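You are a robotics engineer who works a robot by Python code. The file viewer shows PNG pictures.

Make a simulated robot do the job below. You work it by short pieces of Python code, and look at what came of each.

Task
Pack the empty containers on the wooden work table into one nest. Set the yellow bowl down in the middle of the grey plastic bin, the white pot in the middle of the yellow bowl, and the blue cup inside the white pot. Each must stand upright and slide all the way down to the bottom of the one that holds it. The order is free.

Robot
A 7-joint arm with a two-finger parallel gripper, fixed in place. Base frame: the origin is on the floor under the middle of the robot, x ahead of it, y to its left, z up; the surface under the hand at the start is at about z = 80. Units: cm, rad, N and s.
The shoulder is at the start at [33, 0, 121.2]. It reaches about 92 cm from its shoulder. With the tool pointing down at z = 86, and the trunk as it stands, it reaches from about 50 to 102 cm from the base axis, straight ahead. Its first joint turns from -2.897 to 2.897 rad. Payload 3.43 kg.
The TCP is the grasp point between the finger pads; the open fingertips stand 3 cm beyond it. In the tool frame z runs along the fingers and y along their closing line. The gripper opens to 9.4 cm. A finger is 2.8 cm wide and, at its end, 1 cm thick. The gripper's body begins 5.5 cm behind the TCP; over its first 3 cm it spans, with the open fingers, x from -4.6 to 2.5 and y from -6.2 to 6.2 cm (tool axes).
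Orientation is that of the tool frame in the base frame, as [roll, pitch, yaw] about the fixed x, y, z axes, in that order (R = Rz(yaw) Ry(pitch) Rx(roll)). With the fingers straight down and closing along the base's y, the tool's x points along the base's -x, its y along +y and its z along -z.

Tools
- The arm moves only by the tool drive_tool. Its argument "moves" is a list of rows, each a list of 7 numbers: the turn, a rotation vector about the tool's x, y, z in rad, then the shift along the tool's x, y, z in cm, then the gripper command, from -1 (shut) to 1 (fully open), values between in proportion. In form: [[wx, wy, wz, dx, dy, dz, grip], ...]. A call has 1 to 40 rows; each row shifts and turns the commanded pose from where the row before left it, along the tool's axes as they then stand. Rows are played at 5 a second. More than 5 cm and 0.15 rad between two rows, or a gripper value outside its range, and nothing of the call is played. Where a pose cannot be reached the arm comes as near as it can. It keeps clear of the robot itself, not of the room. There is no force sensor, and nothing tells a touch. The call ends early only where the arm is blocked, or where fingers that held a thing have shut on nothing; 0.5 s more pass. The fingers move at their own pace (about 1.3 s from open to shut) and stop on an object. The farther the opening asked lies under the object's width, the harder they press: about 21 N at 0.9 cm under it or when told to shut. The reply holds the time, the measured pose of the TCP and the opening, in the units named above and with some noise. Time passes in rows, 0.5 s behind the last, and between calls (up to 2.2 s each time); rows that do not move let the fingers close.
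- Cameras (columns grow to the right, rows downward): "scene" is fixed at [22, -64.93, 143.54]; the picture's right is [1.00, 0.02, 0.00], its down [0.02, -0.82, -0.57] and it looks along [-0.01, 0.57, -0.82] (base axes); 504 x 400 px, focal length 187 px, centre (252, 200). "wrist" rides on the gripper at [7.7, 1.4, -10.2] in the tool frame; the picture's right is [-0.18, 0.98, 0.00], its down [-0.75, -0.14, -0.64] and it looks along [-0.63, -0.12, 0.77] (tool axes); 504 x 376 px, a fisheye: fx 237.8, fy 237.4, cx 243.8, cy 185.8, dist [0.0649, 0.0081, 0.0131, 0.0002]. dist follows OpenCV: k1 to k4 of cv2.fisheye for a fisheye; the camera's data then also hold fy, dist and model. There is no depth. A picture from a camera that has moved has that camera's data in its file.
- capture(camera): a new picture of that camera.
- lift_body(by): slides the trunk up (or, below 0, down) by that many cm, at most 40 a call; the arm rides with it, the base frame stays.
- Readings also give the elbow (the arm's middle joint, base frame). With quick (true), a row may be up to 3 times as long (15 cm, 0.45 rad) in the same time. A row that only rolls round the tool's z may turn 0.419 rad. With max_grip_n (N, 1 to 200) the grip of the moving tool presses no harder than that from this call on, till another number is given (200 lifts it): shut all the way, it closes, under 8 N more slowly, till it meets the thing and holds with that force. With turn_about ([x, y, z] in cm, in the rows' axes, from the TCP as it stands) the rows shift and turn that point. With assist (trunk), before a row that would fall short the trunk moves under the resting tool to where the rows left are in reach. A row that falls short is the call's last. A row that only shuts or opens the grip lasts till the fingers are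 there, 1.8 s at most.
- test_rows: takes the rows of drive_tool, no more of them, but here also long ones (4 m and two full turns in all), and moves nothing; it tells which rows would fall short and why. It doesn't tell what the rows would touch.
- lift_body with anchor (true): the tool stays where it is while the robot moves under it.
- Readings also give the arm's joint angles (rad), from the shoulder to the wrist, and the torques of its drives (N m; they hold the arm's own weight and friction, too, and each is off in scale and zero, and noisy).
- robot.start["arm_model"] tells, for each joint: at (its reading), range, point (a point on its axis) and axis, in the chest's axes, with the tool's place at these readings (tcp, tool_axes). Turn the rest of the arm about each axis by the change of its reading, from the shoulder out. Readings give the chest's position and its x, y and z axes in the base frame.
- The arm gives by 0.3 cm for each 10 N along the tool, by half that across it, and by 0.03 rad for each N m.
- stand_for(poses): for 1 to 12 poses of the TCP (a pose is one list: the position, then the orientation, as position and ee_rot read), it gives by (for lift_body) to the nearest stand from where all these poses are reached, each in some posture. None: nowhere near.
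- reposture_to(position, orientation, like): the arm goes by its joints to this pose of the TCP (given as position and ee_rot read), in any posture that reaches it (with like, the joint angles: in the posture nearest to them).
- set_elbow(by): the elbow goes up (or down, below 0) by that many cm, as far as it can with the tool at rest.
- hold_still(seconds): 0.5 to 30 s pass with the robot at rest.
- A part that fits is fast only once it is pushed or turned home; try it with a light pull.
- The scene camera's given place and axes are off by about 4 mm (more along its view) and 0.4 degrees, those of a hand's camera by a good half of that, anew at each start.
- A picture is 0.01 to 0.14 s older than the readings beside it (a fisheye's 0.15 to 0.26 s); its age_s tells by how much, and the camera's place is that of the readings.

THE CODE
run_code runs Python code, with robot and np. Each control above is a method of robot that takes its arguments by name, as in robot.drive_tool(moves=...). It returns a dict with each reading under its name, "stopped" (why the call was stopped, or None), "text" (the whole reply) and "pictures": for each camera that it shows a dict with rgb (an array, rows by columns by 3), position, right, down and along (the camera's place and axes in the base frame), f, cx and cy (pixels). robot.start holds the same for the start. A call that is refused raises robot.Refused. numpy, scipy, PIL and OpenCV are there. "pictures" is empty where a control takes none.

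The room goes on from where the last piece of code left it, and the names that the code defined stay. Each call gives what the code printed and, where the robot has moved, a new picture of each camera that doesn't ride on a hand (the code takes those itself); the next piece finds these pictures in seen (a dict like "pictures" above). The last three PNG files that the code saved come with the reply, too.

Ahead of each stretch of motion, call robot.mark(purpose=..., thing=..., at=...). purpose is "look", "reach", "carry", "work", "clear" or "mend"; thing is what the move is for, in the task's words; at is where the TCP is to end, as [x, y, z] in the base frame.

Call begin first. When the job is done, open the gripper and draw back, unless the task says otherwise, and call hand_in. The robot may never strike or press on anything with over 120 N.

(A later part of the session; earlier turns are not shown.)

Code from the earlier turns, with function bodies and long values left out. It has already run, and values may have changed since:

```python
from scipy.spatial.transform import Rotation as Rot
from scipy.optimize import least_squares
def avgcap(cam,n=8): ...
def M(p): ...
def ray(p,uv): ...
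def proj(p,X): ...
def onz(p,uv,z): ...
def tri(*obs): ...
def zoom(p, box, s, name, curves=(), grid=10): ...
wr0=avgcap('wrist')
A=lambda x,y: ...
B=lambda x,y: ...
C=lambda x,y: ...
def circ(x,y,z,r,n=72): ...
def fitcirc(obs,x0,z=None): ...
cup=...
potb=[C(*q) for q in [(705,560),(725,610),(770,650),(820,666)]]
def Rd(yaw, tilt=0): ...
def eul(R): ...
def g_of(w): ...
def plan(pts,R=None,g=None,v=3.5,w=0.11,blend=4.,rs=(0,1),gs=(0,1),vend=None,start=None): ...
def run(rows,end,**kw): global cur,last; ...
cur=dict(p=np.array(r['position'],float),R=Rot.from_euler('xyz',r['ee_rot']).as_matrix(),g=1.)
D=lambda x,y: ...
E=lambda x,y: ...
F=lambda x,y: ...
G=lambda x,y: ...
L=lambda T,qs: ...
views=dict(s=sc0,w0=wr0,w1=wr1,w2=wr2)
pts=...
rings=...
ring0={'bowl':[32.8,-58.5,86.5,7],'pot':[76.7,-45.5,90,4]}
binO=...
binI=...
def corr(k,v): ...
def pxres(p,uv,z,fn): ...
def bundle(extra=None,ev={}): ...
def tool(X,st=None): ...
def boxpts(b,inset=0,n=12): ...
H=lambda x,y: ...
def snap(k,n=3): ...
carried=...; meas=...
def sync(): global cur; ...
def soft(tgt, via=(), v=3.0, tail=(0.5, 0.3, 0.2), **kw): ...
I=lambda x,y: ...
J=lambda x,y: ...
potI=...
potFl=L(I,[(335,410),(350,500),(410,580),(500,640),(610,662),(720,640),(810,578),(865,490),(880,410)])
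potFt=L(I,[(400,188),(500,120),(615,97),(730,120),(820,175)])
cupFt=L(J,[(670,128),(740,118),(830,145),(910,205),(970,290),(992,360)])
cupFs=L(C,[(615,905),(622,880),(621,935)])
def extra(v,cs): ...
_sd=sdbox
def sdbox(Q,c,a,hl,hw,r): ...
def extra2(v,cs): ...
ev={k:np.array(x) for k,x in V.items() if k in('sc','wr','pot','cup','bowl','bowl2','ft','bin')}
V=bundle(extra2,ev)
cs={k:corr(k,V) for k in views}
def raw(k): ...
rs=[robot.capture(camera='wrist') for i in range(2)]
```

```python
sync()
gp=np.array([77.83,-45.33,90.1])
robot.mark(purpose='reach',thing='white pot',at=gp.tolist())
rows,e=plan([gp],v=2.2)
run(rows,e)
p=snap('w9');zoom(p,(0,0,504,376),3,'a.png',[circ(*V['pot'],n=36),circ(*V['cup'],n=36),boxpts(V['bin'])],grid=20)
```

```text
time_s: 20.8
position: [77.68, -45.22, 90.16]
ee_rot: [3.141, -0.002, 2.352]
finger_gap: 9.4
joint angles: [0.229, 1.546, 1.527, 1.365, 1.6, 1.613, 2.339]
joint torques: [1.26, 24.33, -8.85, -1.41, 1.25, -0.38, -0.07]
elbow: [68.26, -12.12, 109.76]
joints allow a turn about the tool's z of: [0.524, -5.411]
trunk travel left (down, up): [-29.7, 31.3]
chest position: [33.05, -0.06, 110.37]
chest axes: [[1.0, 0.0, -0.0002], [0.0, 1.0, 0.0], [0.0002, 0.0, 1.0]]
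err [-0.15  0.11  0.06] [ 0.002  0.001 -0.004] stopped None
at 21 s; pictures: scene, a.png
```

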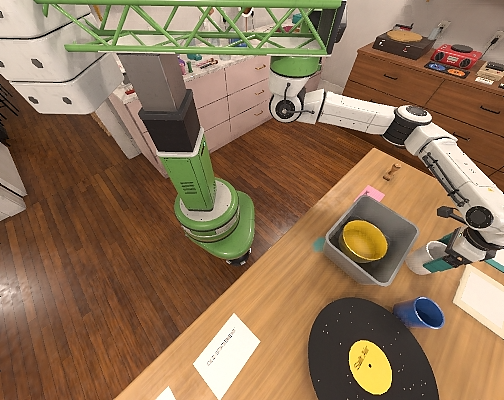

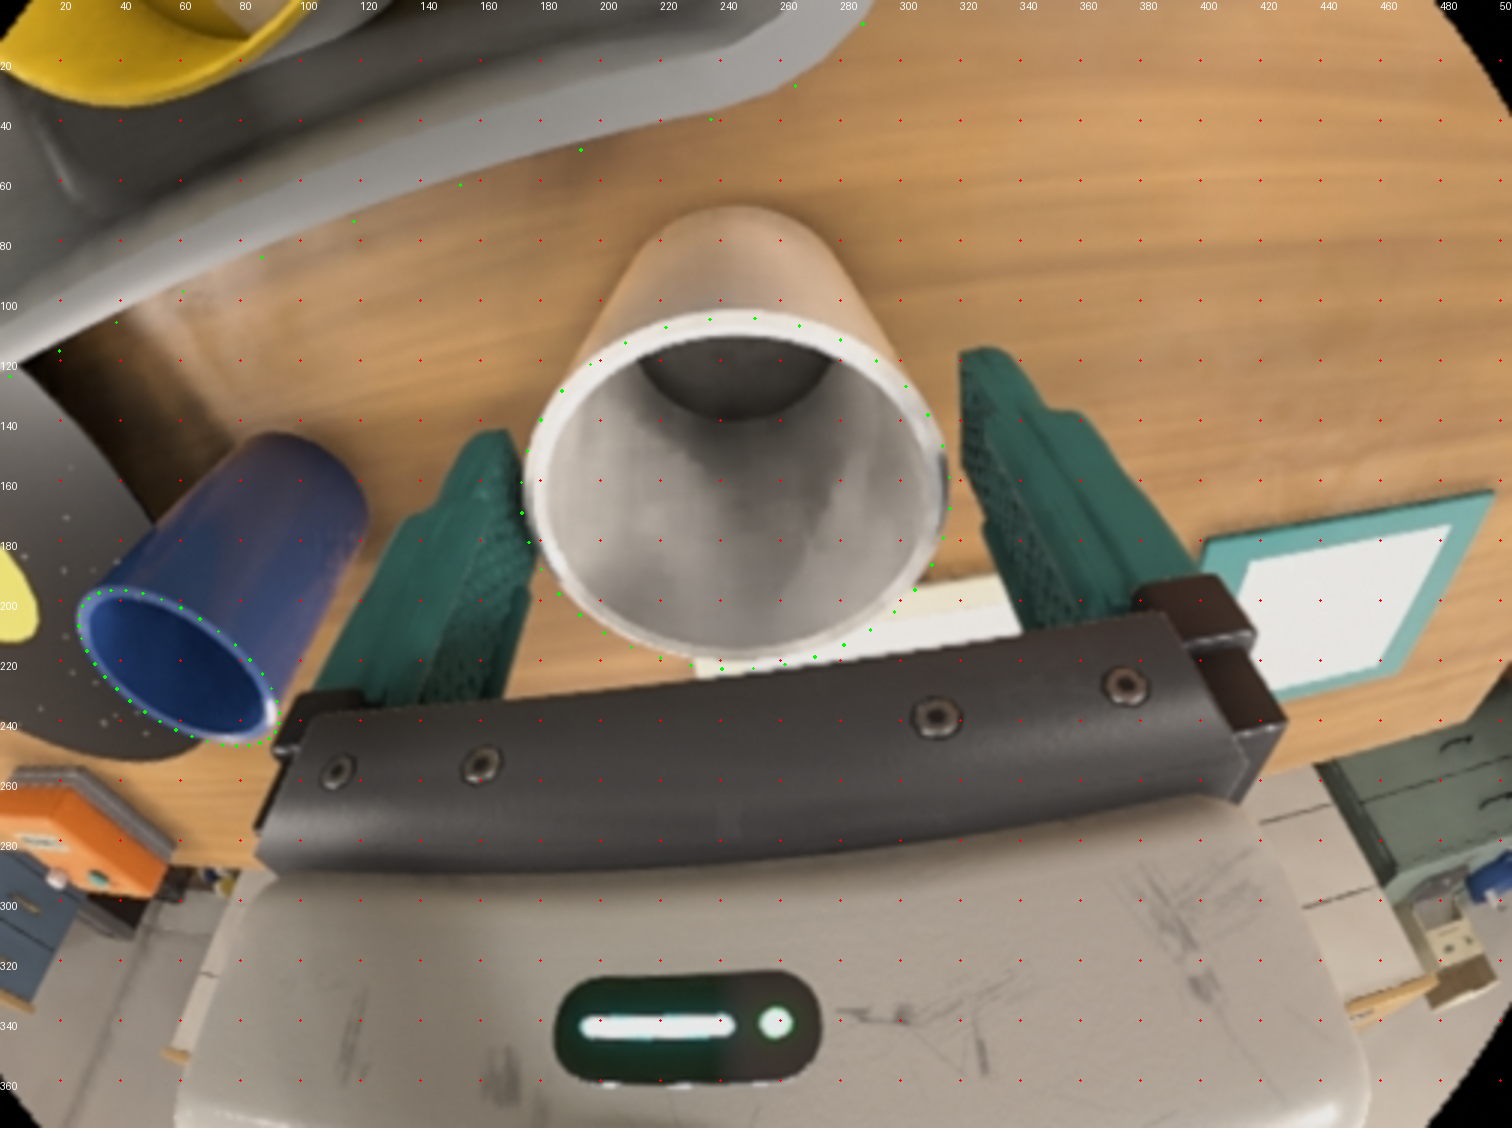

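```python
sync()
run([[0,0,0,0,0,0,-1]],dict(cur,g=-1.))
grip_pot=meas();sync()
p=snap('w10')
if 7.3<last['finger_gap']<8.5:
    over=np.array([59.27,-39.46,102.5])
    robot.mark(purpose='carry',thing='white pot',at=over.tolist())
    rows,e=plan([np.r_[cur['p'][:2],104.2],over],v=3.0,blend=4.5)
    t=robot.test_rows(moves=rows);print(t['text'])
    if 'every row' in t['text']:
        run(rows,e)
        p=snap('w11');zoom(p,(0,0,504,376),3,'a.png',[carried(circ(*V['pot'],n=36),grip_pot),circ(*V['bowl2']),boxpts(V['bin'])],grid=20)
```

```text
time_s: 23.0
position: [77.83, -45.11, 90.37]
ee_rot: [3.141, -0.004, 2.352]
finger_gap: 7.98
joint angles: [0.23, 1.548, 1.525, 1.363, 1.599, 1.613, 2.339]
joint torques: [0.93, 26.13, -9.55, -1.29, 1.24, -0.23, -0.08]
elbow: [68.26, -12.12, 109.76]
joints allow a turn about the tool's z of: [0.524, -5.411]
trunk travel left (down, up): [-29.7, 31.3]
chest position: [33.05, -0.07, 110.37]
chest axes: [[1.0, 0.0, -0.0002], [0.0, 1.0, 0.0001], [0.0002, -0.0001, 1.0]]
err [0.15 0.11 0.21] [ 0.003  0.002 -0.004] stopped None
every row is in reach
time_s: 26.0
position: [59.34, -39.56, 102.49]
ee_rot: [3.141, 0.0, 2.353]
finger_gap: 7.98
joint angles: [0.084, 1.792, 1.358, 2.023, 1.278, 1.662, 1.787]
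joint torques: [1.53, 18.44, -9.83, -4.21, 1.21, -0.24, -0.03]
elbow: [68.72, -6.72, 119.0]
joints allow a turn about the tool's z of: [1.222, -2.443]
trunk travel left (down, up): [-29.7, 31.3]
chest position: [33.09, 0.03, 109.99]
chest axes: [[1.0, 0.0, -0.0002], [0.0, 1.0, 0.0001], [0.0002, -0.0001, 1.0]]
err [ 0.07 -0.1  -0.01] [ 0.    -0.    -0.003] stopped None
at 26 s; pictures: scene, a.png
```

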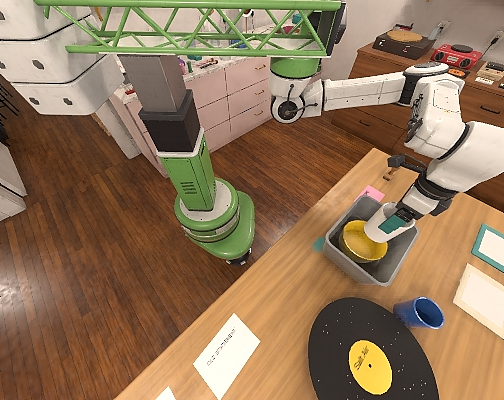

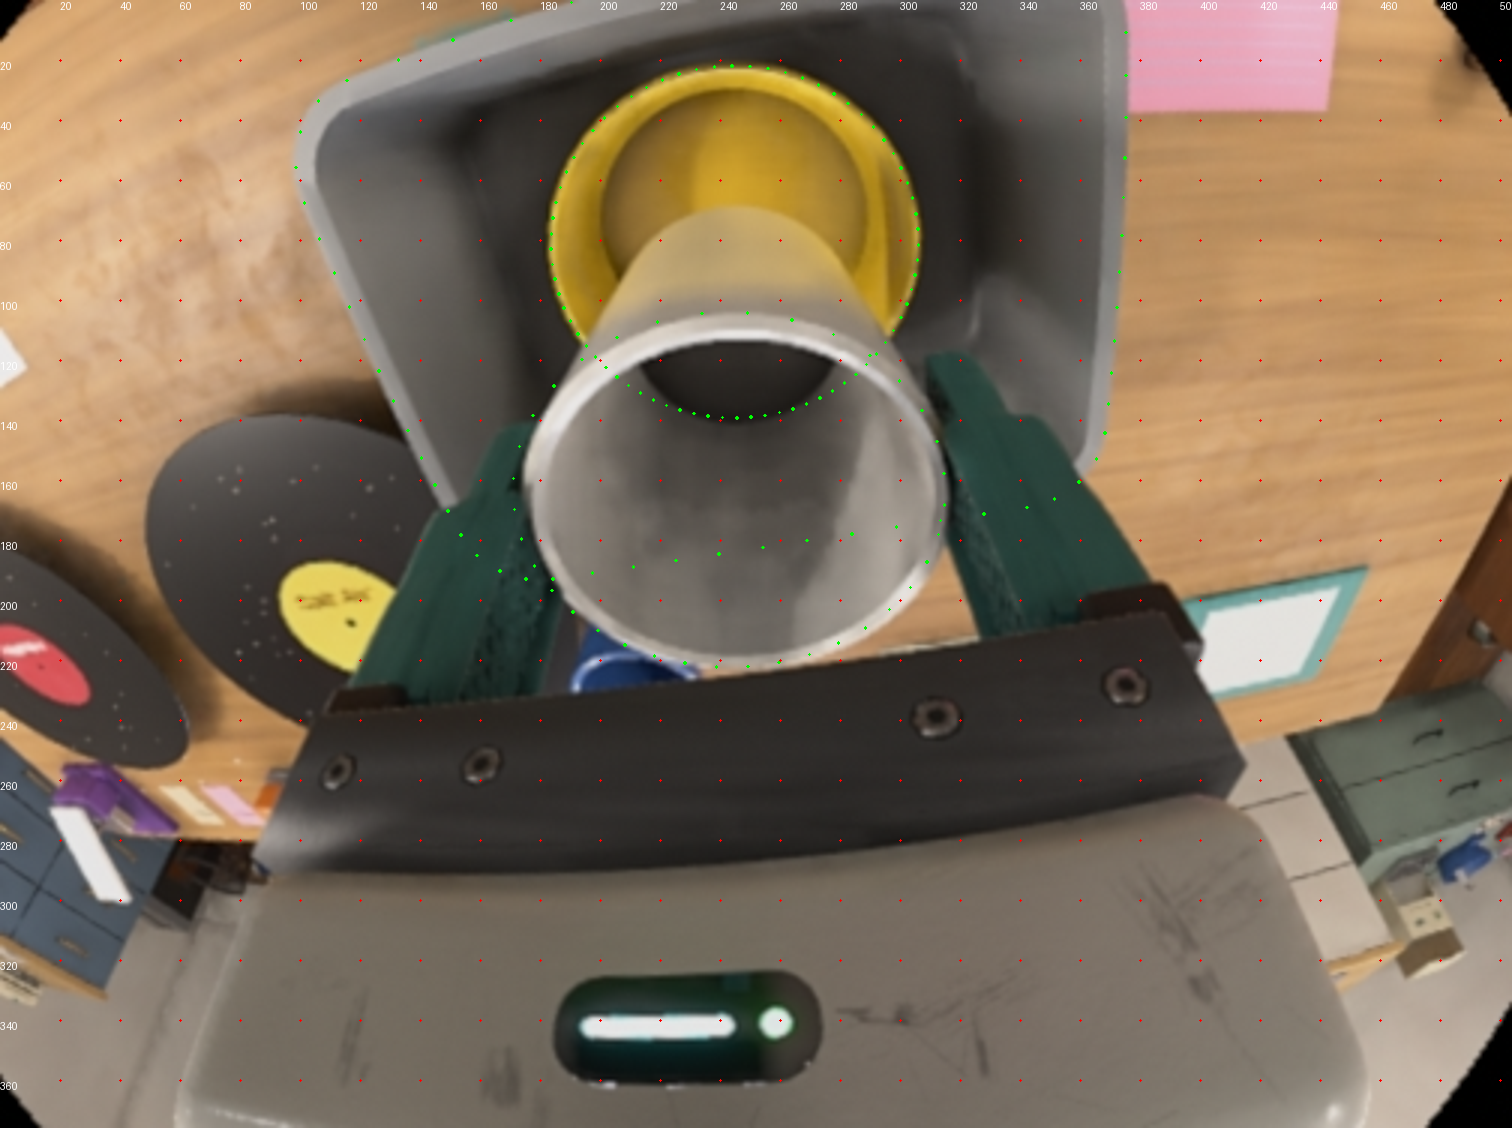

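```python
Rc=Rot.from_euler('xyz',robot.start['ee_rot']).as_matrix().T@M(wr0)
def tcp_of(k):
    R=M(views[k])@np.linalg.inv(Rc);return views[k]['position']-R@np.array([7.7,1.4,-10.2])
for k in('w8','w9','w10','w11'):print(k,tcp_of(k).round(2))
cur['p']=(np.array(last['position'])+3*tcp_of('w11'))/4
zpick=(tcp_of('w9')[2]+tcp_of('w10')[2])/2
tgt=np.array([59.27,-39.46,zpick+.75])
robot.mark(purpose='carry',thing='white pot',at=tgt.tolist())
rows,e=soft(tgt,v=2.8)
run(rows,e)
p=snap('w12',5);print(tcp_of('w12'));zoom(p,(0,0,504,376),3,'a.png',[circ(*V['bowl2']),boxpts(V['bin'])],grid=20)
```

```text
w8 [ 77.77 -45.36  97.99]
w9 [ 77.67 -45.08  90.45]
w10 [ 77.83 -45.09  90.37]
w11 [ 59.34 -39.55 102.54]
time_s: 28.0
position: [59.05, -39.64, 91.19]
ee_rot: [3.141, 0.0, 2.353]
finger_gap: 7.98
joint angles: [0.08, 1.641, 1.573, 2.101, 1.51, 1.534, 1.751]
joint torques: [1.28, 18.98, -9.94, -1.78, 1.34, -0.36, -0.13]
elbow: [69.83, -6.73, 112.67]
joints allow a turn about the tool's z of: [1.222, -4.712]
trunk travel left (down, up): [-29.7, 31.3]
chest position: [33.09, 0.03, 109.99]
chest axes: [[1.0, 0.0, -0.0002], [0.0, 1.0, 0.0001], [0.0002, -0.0001, 1.0]]
err [-0.22 -0.18  0.03] [ 0.    -0.    -0.003] stopped None
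[ 59.33892306 -39.48853319  91.03438013]
at 28 s; pictures: scene, a.png
```

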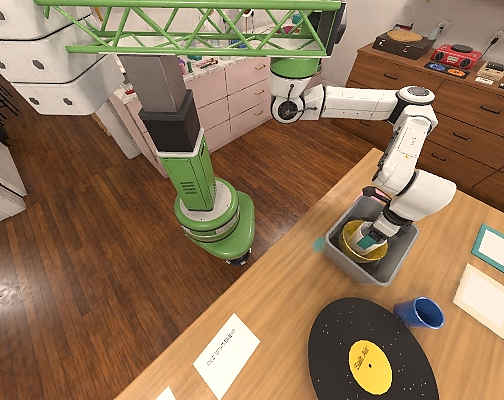

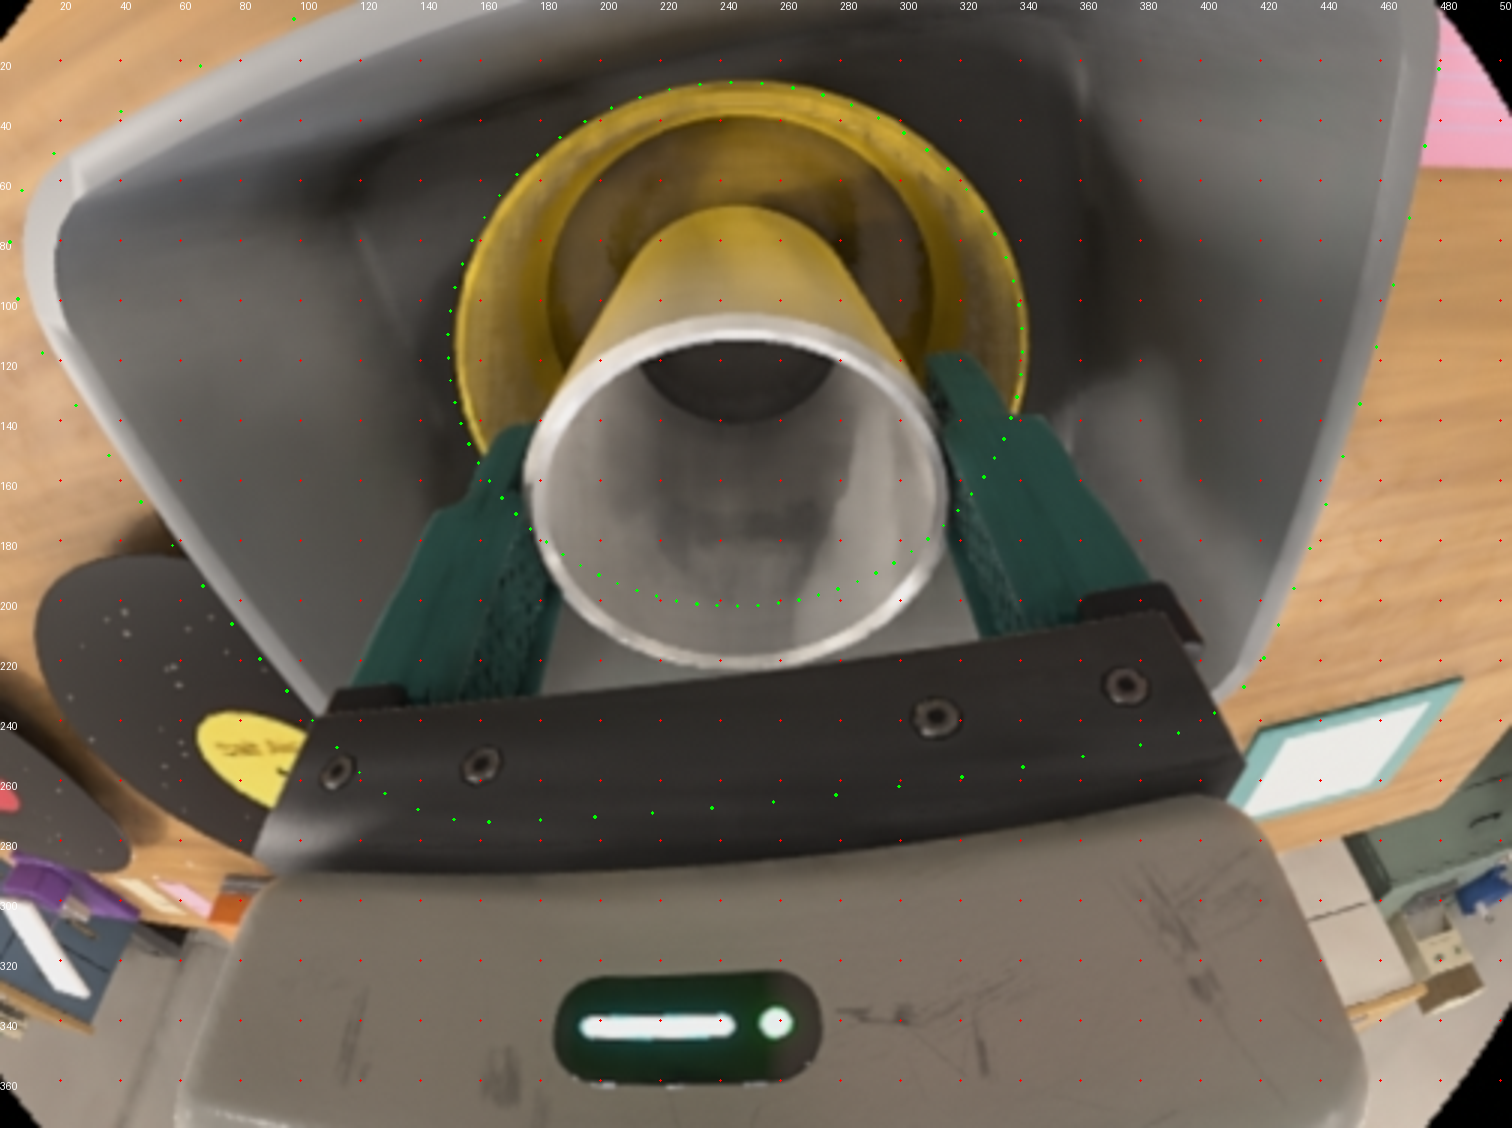

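```python
cur['p']=np.array([59.22,-39.53,91.12])
robot.mark(purpose='clear',thing='white pot',at=(cur['p']-[0,0,.15]).tolist())
run([[0,0,0,0,0,.15,-1],[0,0,0,0,0,0,1]],dict(cur,p=cur['p']-[0,0,.15],g=1.))
pot_pose=dict(cur)
p=snap('w13',5);zoom(p,(130,10,360,240),5,'b.png',grid=20)
pc=np.r_[V['cup'][:2],95.0]
rows,e=plan([np.r_[cur['p'][:2],97.6],np.r_[pc[:2]+[-.5,1.3],97.0],pc],v=3.0,blend=3)
t=robot.test_rows(moves=rows+plan([np.r_[pc[:2],90]],start=e)[0]);print(t['text'])
if 'every row' in t['text'] and last['finger_gap']>9.2:
    robot.mark(purpose='reach',thing='blue cup',at=pc.tolist())
    run(rows,e)
    p=snap('w14',5);print(tcp_of('w14'));zoom(p,(0,0,504,376),3,'a.png',[circ(*V['cup'],n=36),boxpts(V['bin'])],grid=20)
```

```text
time_s: 28.9
position: [59.14, -39.5, 90.96]
ee_rot: [3.141, 0.0, 2.353]
finger_gap: 9.39
joint angles: [0.08, 1.637, 1.576, 2.101, 1.515, 1.532, 1.751]
joint torques: [0.78, 18.05, -9.52, -1.55, 1.21, -0.37, -0.1]
elbow: [69.46, -6.73, 112.89]
joints allow a turn about the tool's z of: [1.222, -4.712]
trunk travel left (down, up): [-29.7, 31.3]
chest position: [33.08, 0.03, 109.99]
chest axes: [[1.0, 0.0, -0.0002], [0.0, 1.0, 0.0], [0.0002, 0.0, 1.0]]
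err [-0.08  0.03 -0.01] [ 0.    -0.    -0.003] stopped None
every row is in reach
time_s: 31.7
position: [67.31, -60.14, 94.99]
ee_rot: [3.141, -0.002, 2.353]
finger_gap: 9.39
joint angles: [0.705, 1.66, 1.574, 0.916, 1.496, 1.625, 2.309]
joint torques: [0.89, 27.39, -6.28, -1.73, 1.21, -0.34, -0.04]
elbow: [58.83, -26.92, 113.35]
joints allow a turn about the tool's z of: [0.698, -5.411]
trunk travel left (down, up): [-29.7, 31.3]
chest position: [33.08, 0.03, 109.99]
chest axes: [[1.0, 0.0001, -0.0002], [-0.0001, 1.0, 0.0001], [0.0002, -0.0001, 1.0]]
err [ 0.07 -0.01 -0.01] [ 0.002  0.001 -0.003] stopped None
[ 67.44806308 -60.00331349  94.82566569]
at 32 s; pictures: scene, b.png, a.png
```

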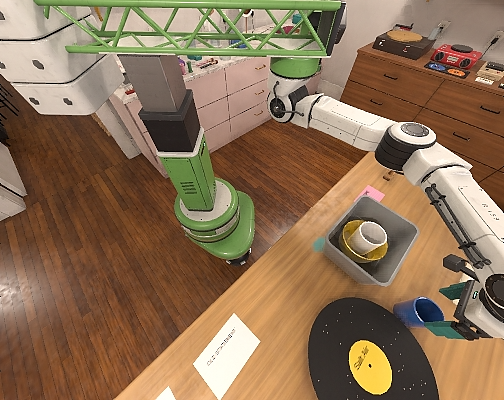

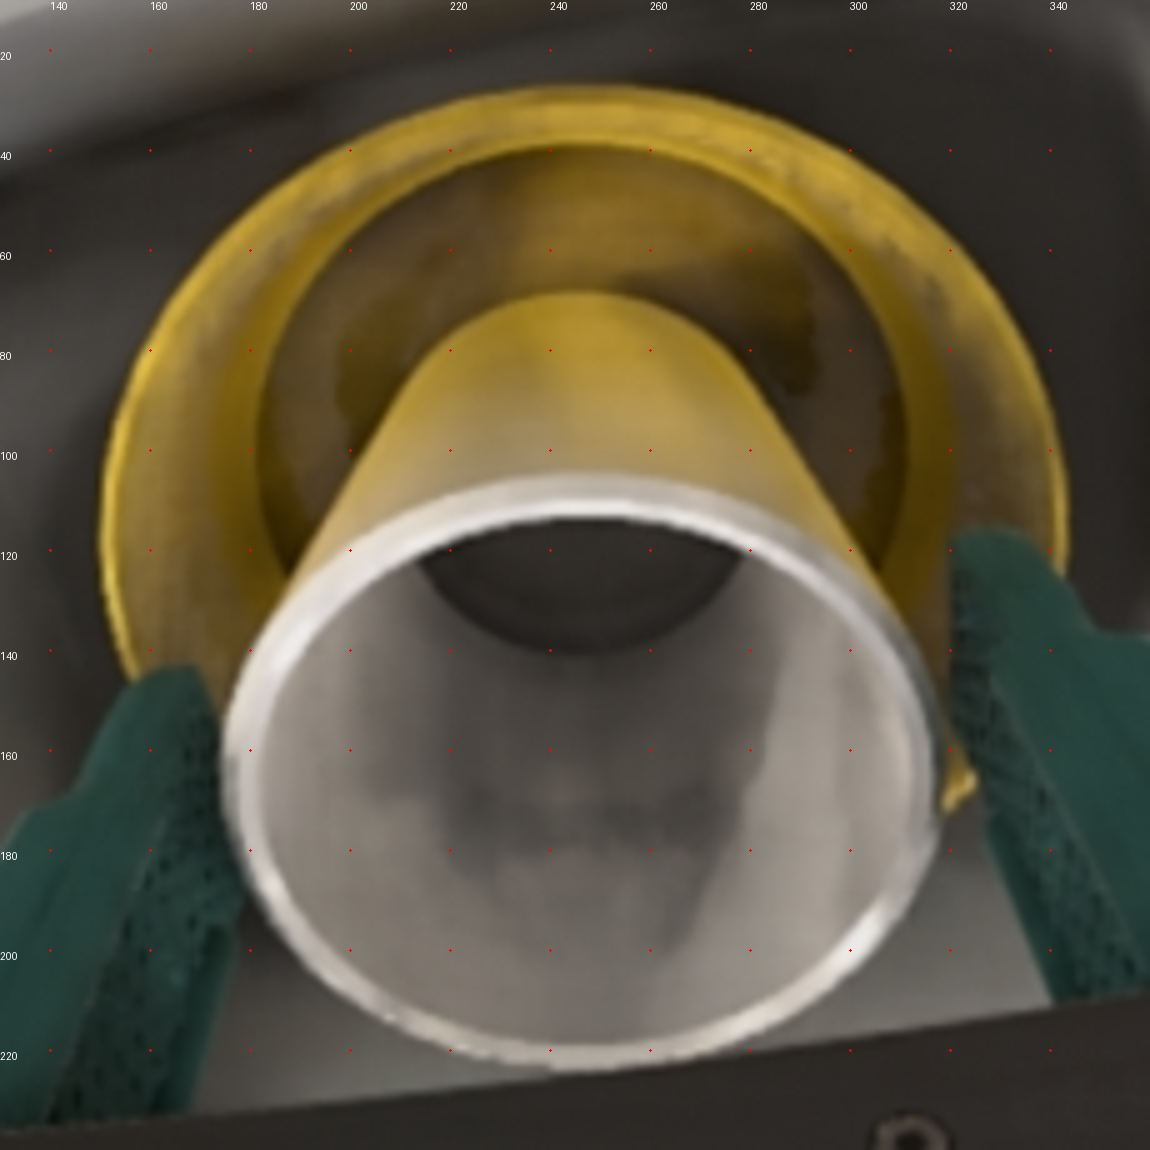

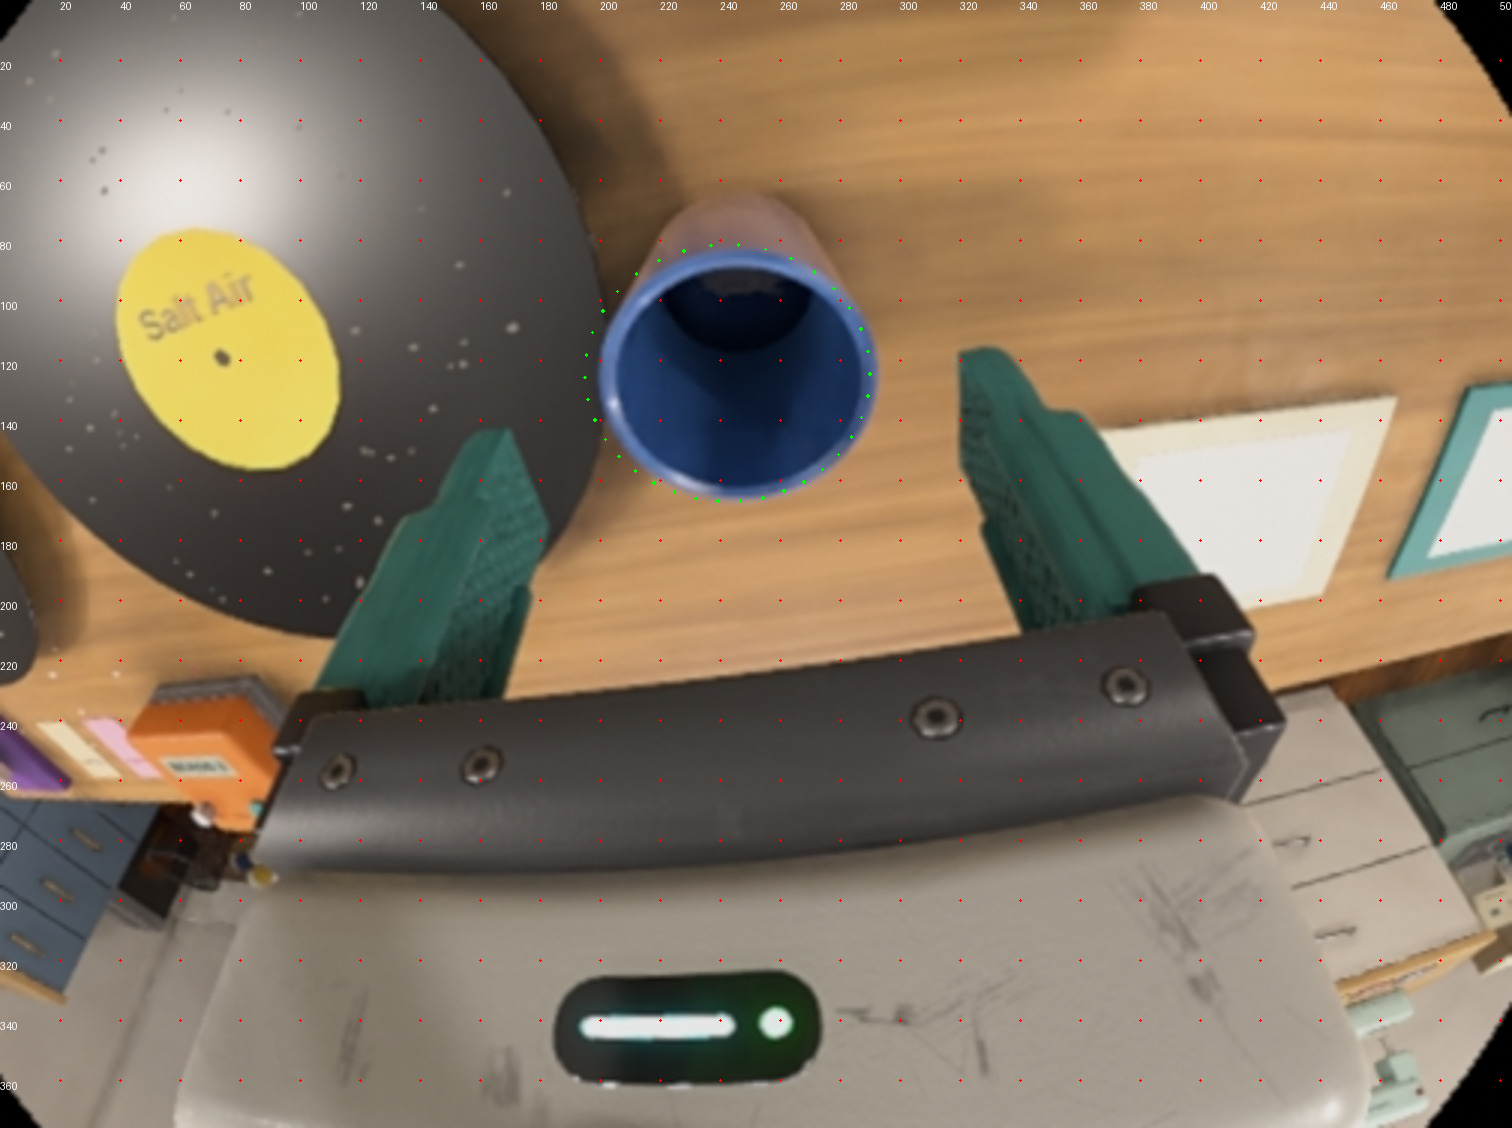

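```python
def rel(k):
    p=raw(k);p['position']=p['position']-tcp_of(k);return p
def fitR(p,uv,r,x0):
    s=least_squares(lambda v:np.hypot(*(onz(p,uv,v[2])[:,:2]-v[:2]).T)-r,x0);return s.x.round(2),s.fun.std().round(3)
K=lambda x,y:np.array([130+x/5,10+y/5])
p13=L(K,[(585,471),(730,497),(860,580),(925,685),(938,790),(900,910),(780,1022),(590,1072),(400,1030),(275,925),(222,780),(250,645),(340,548),(450,490)])
p13i=L(K,[(585,517),(740,552),(860,645),(910,790),(870,915),(750,1010),(590,1046),(420,1013),(300,920),(260,790),(300,655),(420,555)])
c14=L(G,[(738,248),(805,263),(858,310),(878,375),(860,435),(805,484),(740,499),(670,484),(620,442),(599,375),(618,312),(670,265)])
print('pot',fitR(rel('w13'),p13,4.01,[0,0,-.3]),fitcirc([(rel('w13'),p13i)],[0,0,0,3.5],-.25))
for z in(-5.8,-6,-6.2,-6.4):print('cup',fitcirc([(rel('w14'),c14)],[0,0,z,3.5],z))
cft=L(G,[(675,216),(705,197),(738,191),(775,198),(803,218)])
print(fitcirc([(rel('w14'),cft)],[0,0,-15,3.1],-14.95))
views['s14']=avgcap('scene',5)
zoom(corr('s14',V),(305,180,475,340),7,'b.png',[boxpts(V['bin']),circ(*V['bowl2'],36),circ(59.22,-39.53,90.8,4,24)])
```

```text
pot (array([ 0.04, -0.05, -0.2 ]), np.float64(0.044)) (array([ 0.11, -0.08, -0.25,  3.61]), np.float64(0.022))
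cup (array([ 0.01,  0.04, -5.8 ,  3.44]), np.float64(0.01))
cup (array([ 0.06, -0.04, -6.  ,  3.48]), np.float64(0.01))
cup (array([ 0.12, -0.12, -6.2 ,  3.53]), np.float64(0.011))
cup (array([ 0.17, -0.19, -6.4 ,  3.57]), np.float64(0.011))
(array([  0.11,  -0.04, -14.95,   3.15]), np.float64(0.007))
at 32 s; pictures: b.png
```

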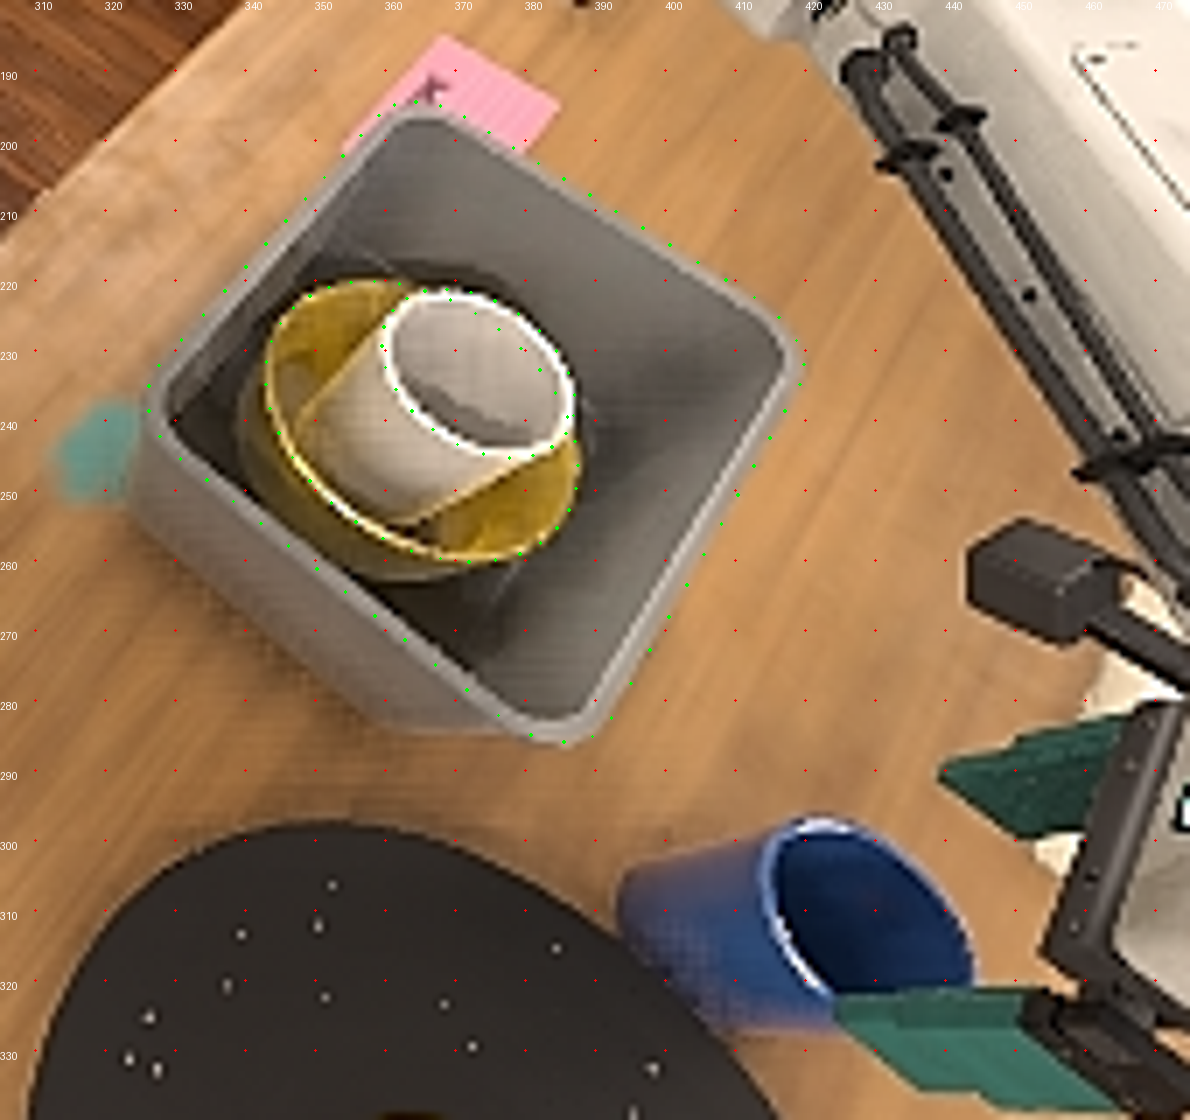

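```python
gc=cur['p']+[0,0,-4.5]
robot.mark(purpose='reach',thing='blue cup',at=gc.tolist())
rows,e=plan([gc],g=g_of(8.6),v=2.0)
run(rows,e)
p=snap('w15');zoom(p,(100,40,400,260),4,'a.png',[circ(*(tcp_of('w15')+[.06,-.04,-1.5]),3.48,n=36)],grid=20)
```

```text
time_s: 32.7
position: [67.04, -60.0, 90.48]
ee_rot: [3.141, -0.002, 2.352]
finger_gap: 8.67
joint angles: [0.696, 1.602, 1.602, 0.939, 1.525, 1.566, 2.299]
joint torques: [0.87, 27.13, -6.61, -1.61, 1.24, -0.37, -0.1]
elbow: [58.88, -26.65, 111.29]
joints allow a turn about the tool's z of: [0.698, -5.236]
trunk travel left (down, up): [-29.7, 31.3]
chest position: [33.08, 0.03, 109.99]
chest axes: [[1.0, 0.0, -0.0002], [0.0, 1.0, 0.0001], [0.0002, -0.0001, 1.0]]
err [-0.2   0.13 -0.02] [ 0.002  0.001 -0.004] stopped None
at 33 s; pictures: scene, a.png
```

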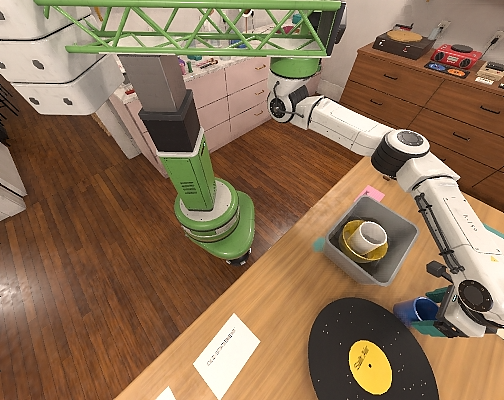

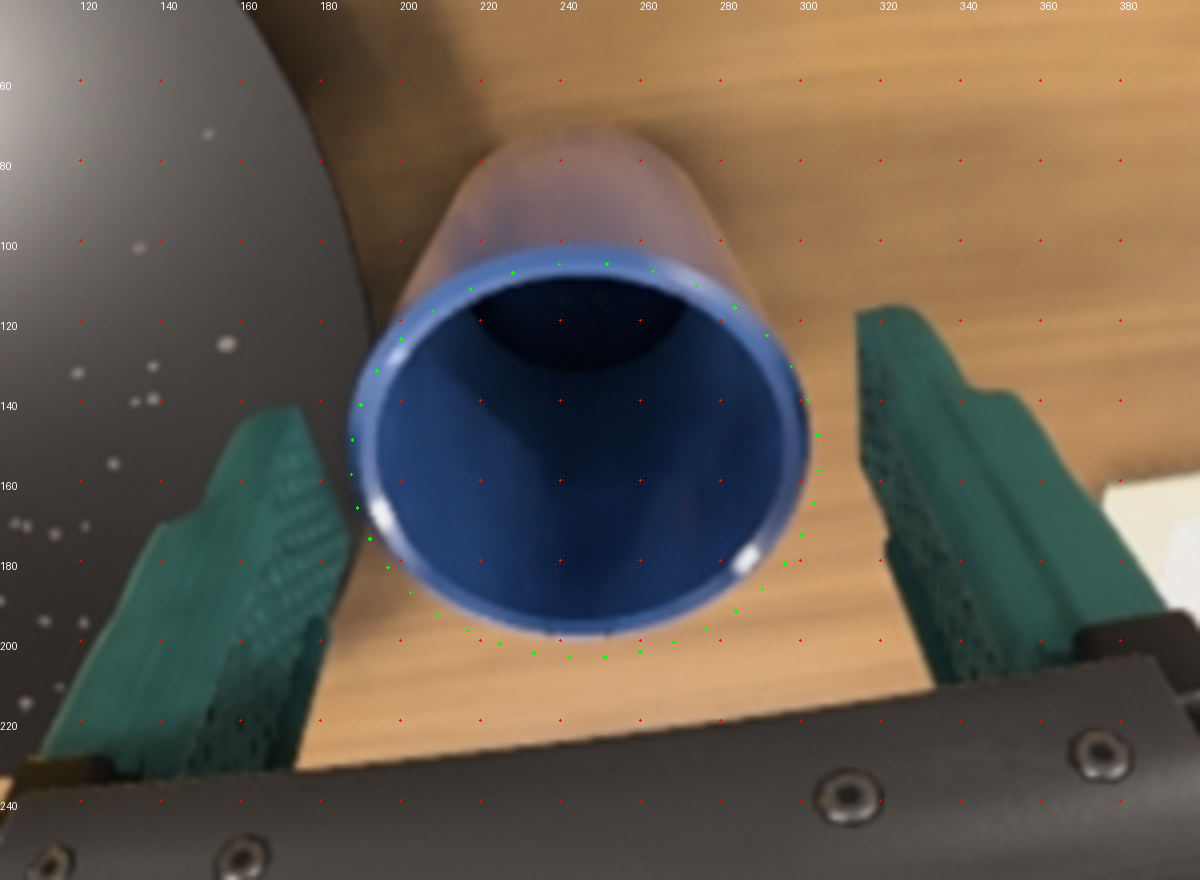

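```python
N=lambda x,y:np.array([100+x/4,40+y/4])
c15=L(N,[(580,243),(690,263),(775,335),(811,435),(785,535),(700,610),(580,637),(465,612),(380,540),(348,435),(385,335),(470,266)])
print(fitR(rel('w15'),c15,3.48,[0,0,-1.5]),tcp_of('w15'))
p=snap('w16',5);print(tcp_of('w16'),views['w16']['age_s'])
zoom(p,(100,40,400,260),4,'a.png',[circ(*(tcp_of('w16')+[.06,-.04,-1.5]),3.48,n=36)],grid=20)
```

```text
(array([-0.1 ,  0.06, -1.81]), np.float64(0.015)) [ 67.30012206 -60.08228703  90.32106509]
[ 67.30012206 -60.08228703  90.32106509] 0.205
at 33 s; pictures: a.png
```

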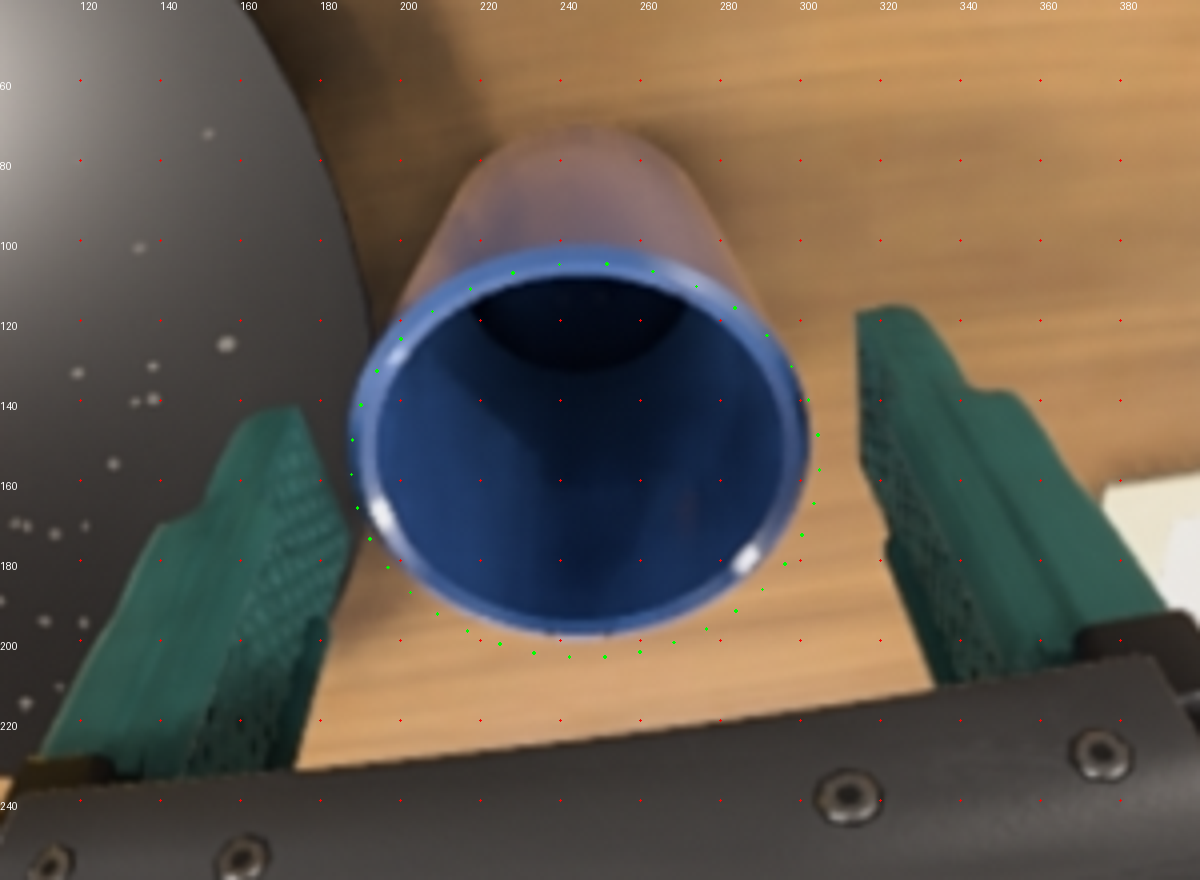

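```python
gc=cur['p']+[0,0,-.2]
robot.mark(purpose='reach',thing='blue cup',at=gc.tolist())
run([[0,0,0,0,0,.2,g_of(7.9)],[0,0,0,0,0,0,-1]],dict(cur,p=gc,g=-1.))
p=snap('w17');zoom(p,(100,0,400,260),4,'b.png',grid=20)
if 6.4<last['finger_gap']<7.3:
    over=np.r_[pot_pose['p'][:2]+[.08,-.06],102.4]
    robot.mark(purpose='carry',thing='blue cup',at=over.tolist())
    rows,e=plan([np.r_[gc[:2],104.0],np.r_[over[:2]+[.6,-1.5],103.7],over],v=3.0,blend=5)
    t=robot.test_rows(moves=rows);print(t['text'])
    if 'every row' in t['text']:
        run(rows,e)
        p=snap('w18',5);print(tcp_of('w18'));zoom(p,(130,0,360,220),5,'a.png',grid=20)
        views['s18']=avgcap('scene',5)
        zoom(corr('s18',V),(320,180,430,290),10,'c.png')
```

```text
time_s: 34.0
position: [67.24, -60.09, 90.29]
ee_rot: [3.141, -0.002, 2.352]
finger_gap: 6.97
joint angles: [0.696, 1.599, 1.604, 0.935, 1.525, 1.564, 2.3]
joint torques: [1.07, 26.71, -6.5, -1.91, 1.2, -0.5, -0.1]
elbow: [59.08, -26.81, 110.78]
joints allow a turn about the tool's z of: [0.698, -5.236]
trunk travel left (down, up): [-29.7, 31.3]
chest position: [33.08, 0.04, 109.99]
chest axes: [[1.0, 0.0001, -0.0002], [-0.0001, 1.0, 0.0001], [0.0002, -0.0001, 1.0]]
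err [-0.    0.04 -0.01] [ 0.002  0.001 -0.004] stopped None
every row is in reach
time_s: 37.1
position: [59.28, -39.44, 102.48]
ee_rot: [3.141, -0.002, 2.352]
finger_gap: 6.97
joint angles: [0.08, 1.798, 1.365, 2.028, 1.272, 1.651, 1.787]
joint torques: [1.31, 18.67, -9.94, -4.18, 1.28, -0.31, -0.08]
elbow: [68.5, -6.28, 119.24]
joints allow a turn about the tool's z of: [1.222, -2.443]
trunk travel left (down, up): [-29.7, 31.3]
chest position: [32.91, 0.03, 110.07]
chest axes: [[1.0, 0.0, -0.0003], [0.0, 1.0, 0.0001], [0.0003, -0.0001, 1.0]]
err [-0.02  0.15  0.08] [ 0.002  0.001 -0.004] stopped None
[ 59.30719256 -39.40968271 102.39937032]
at 37 s; pictures: scene, b.png, a.png, c.png
```

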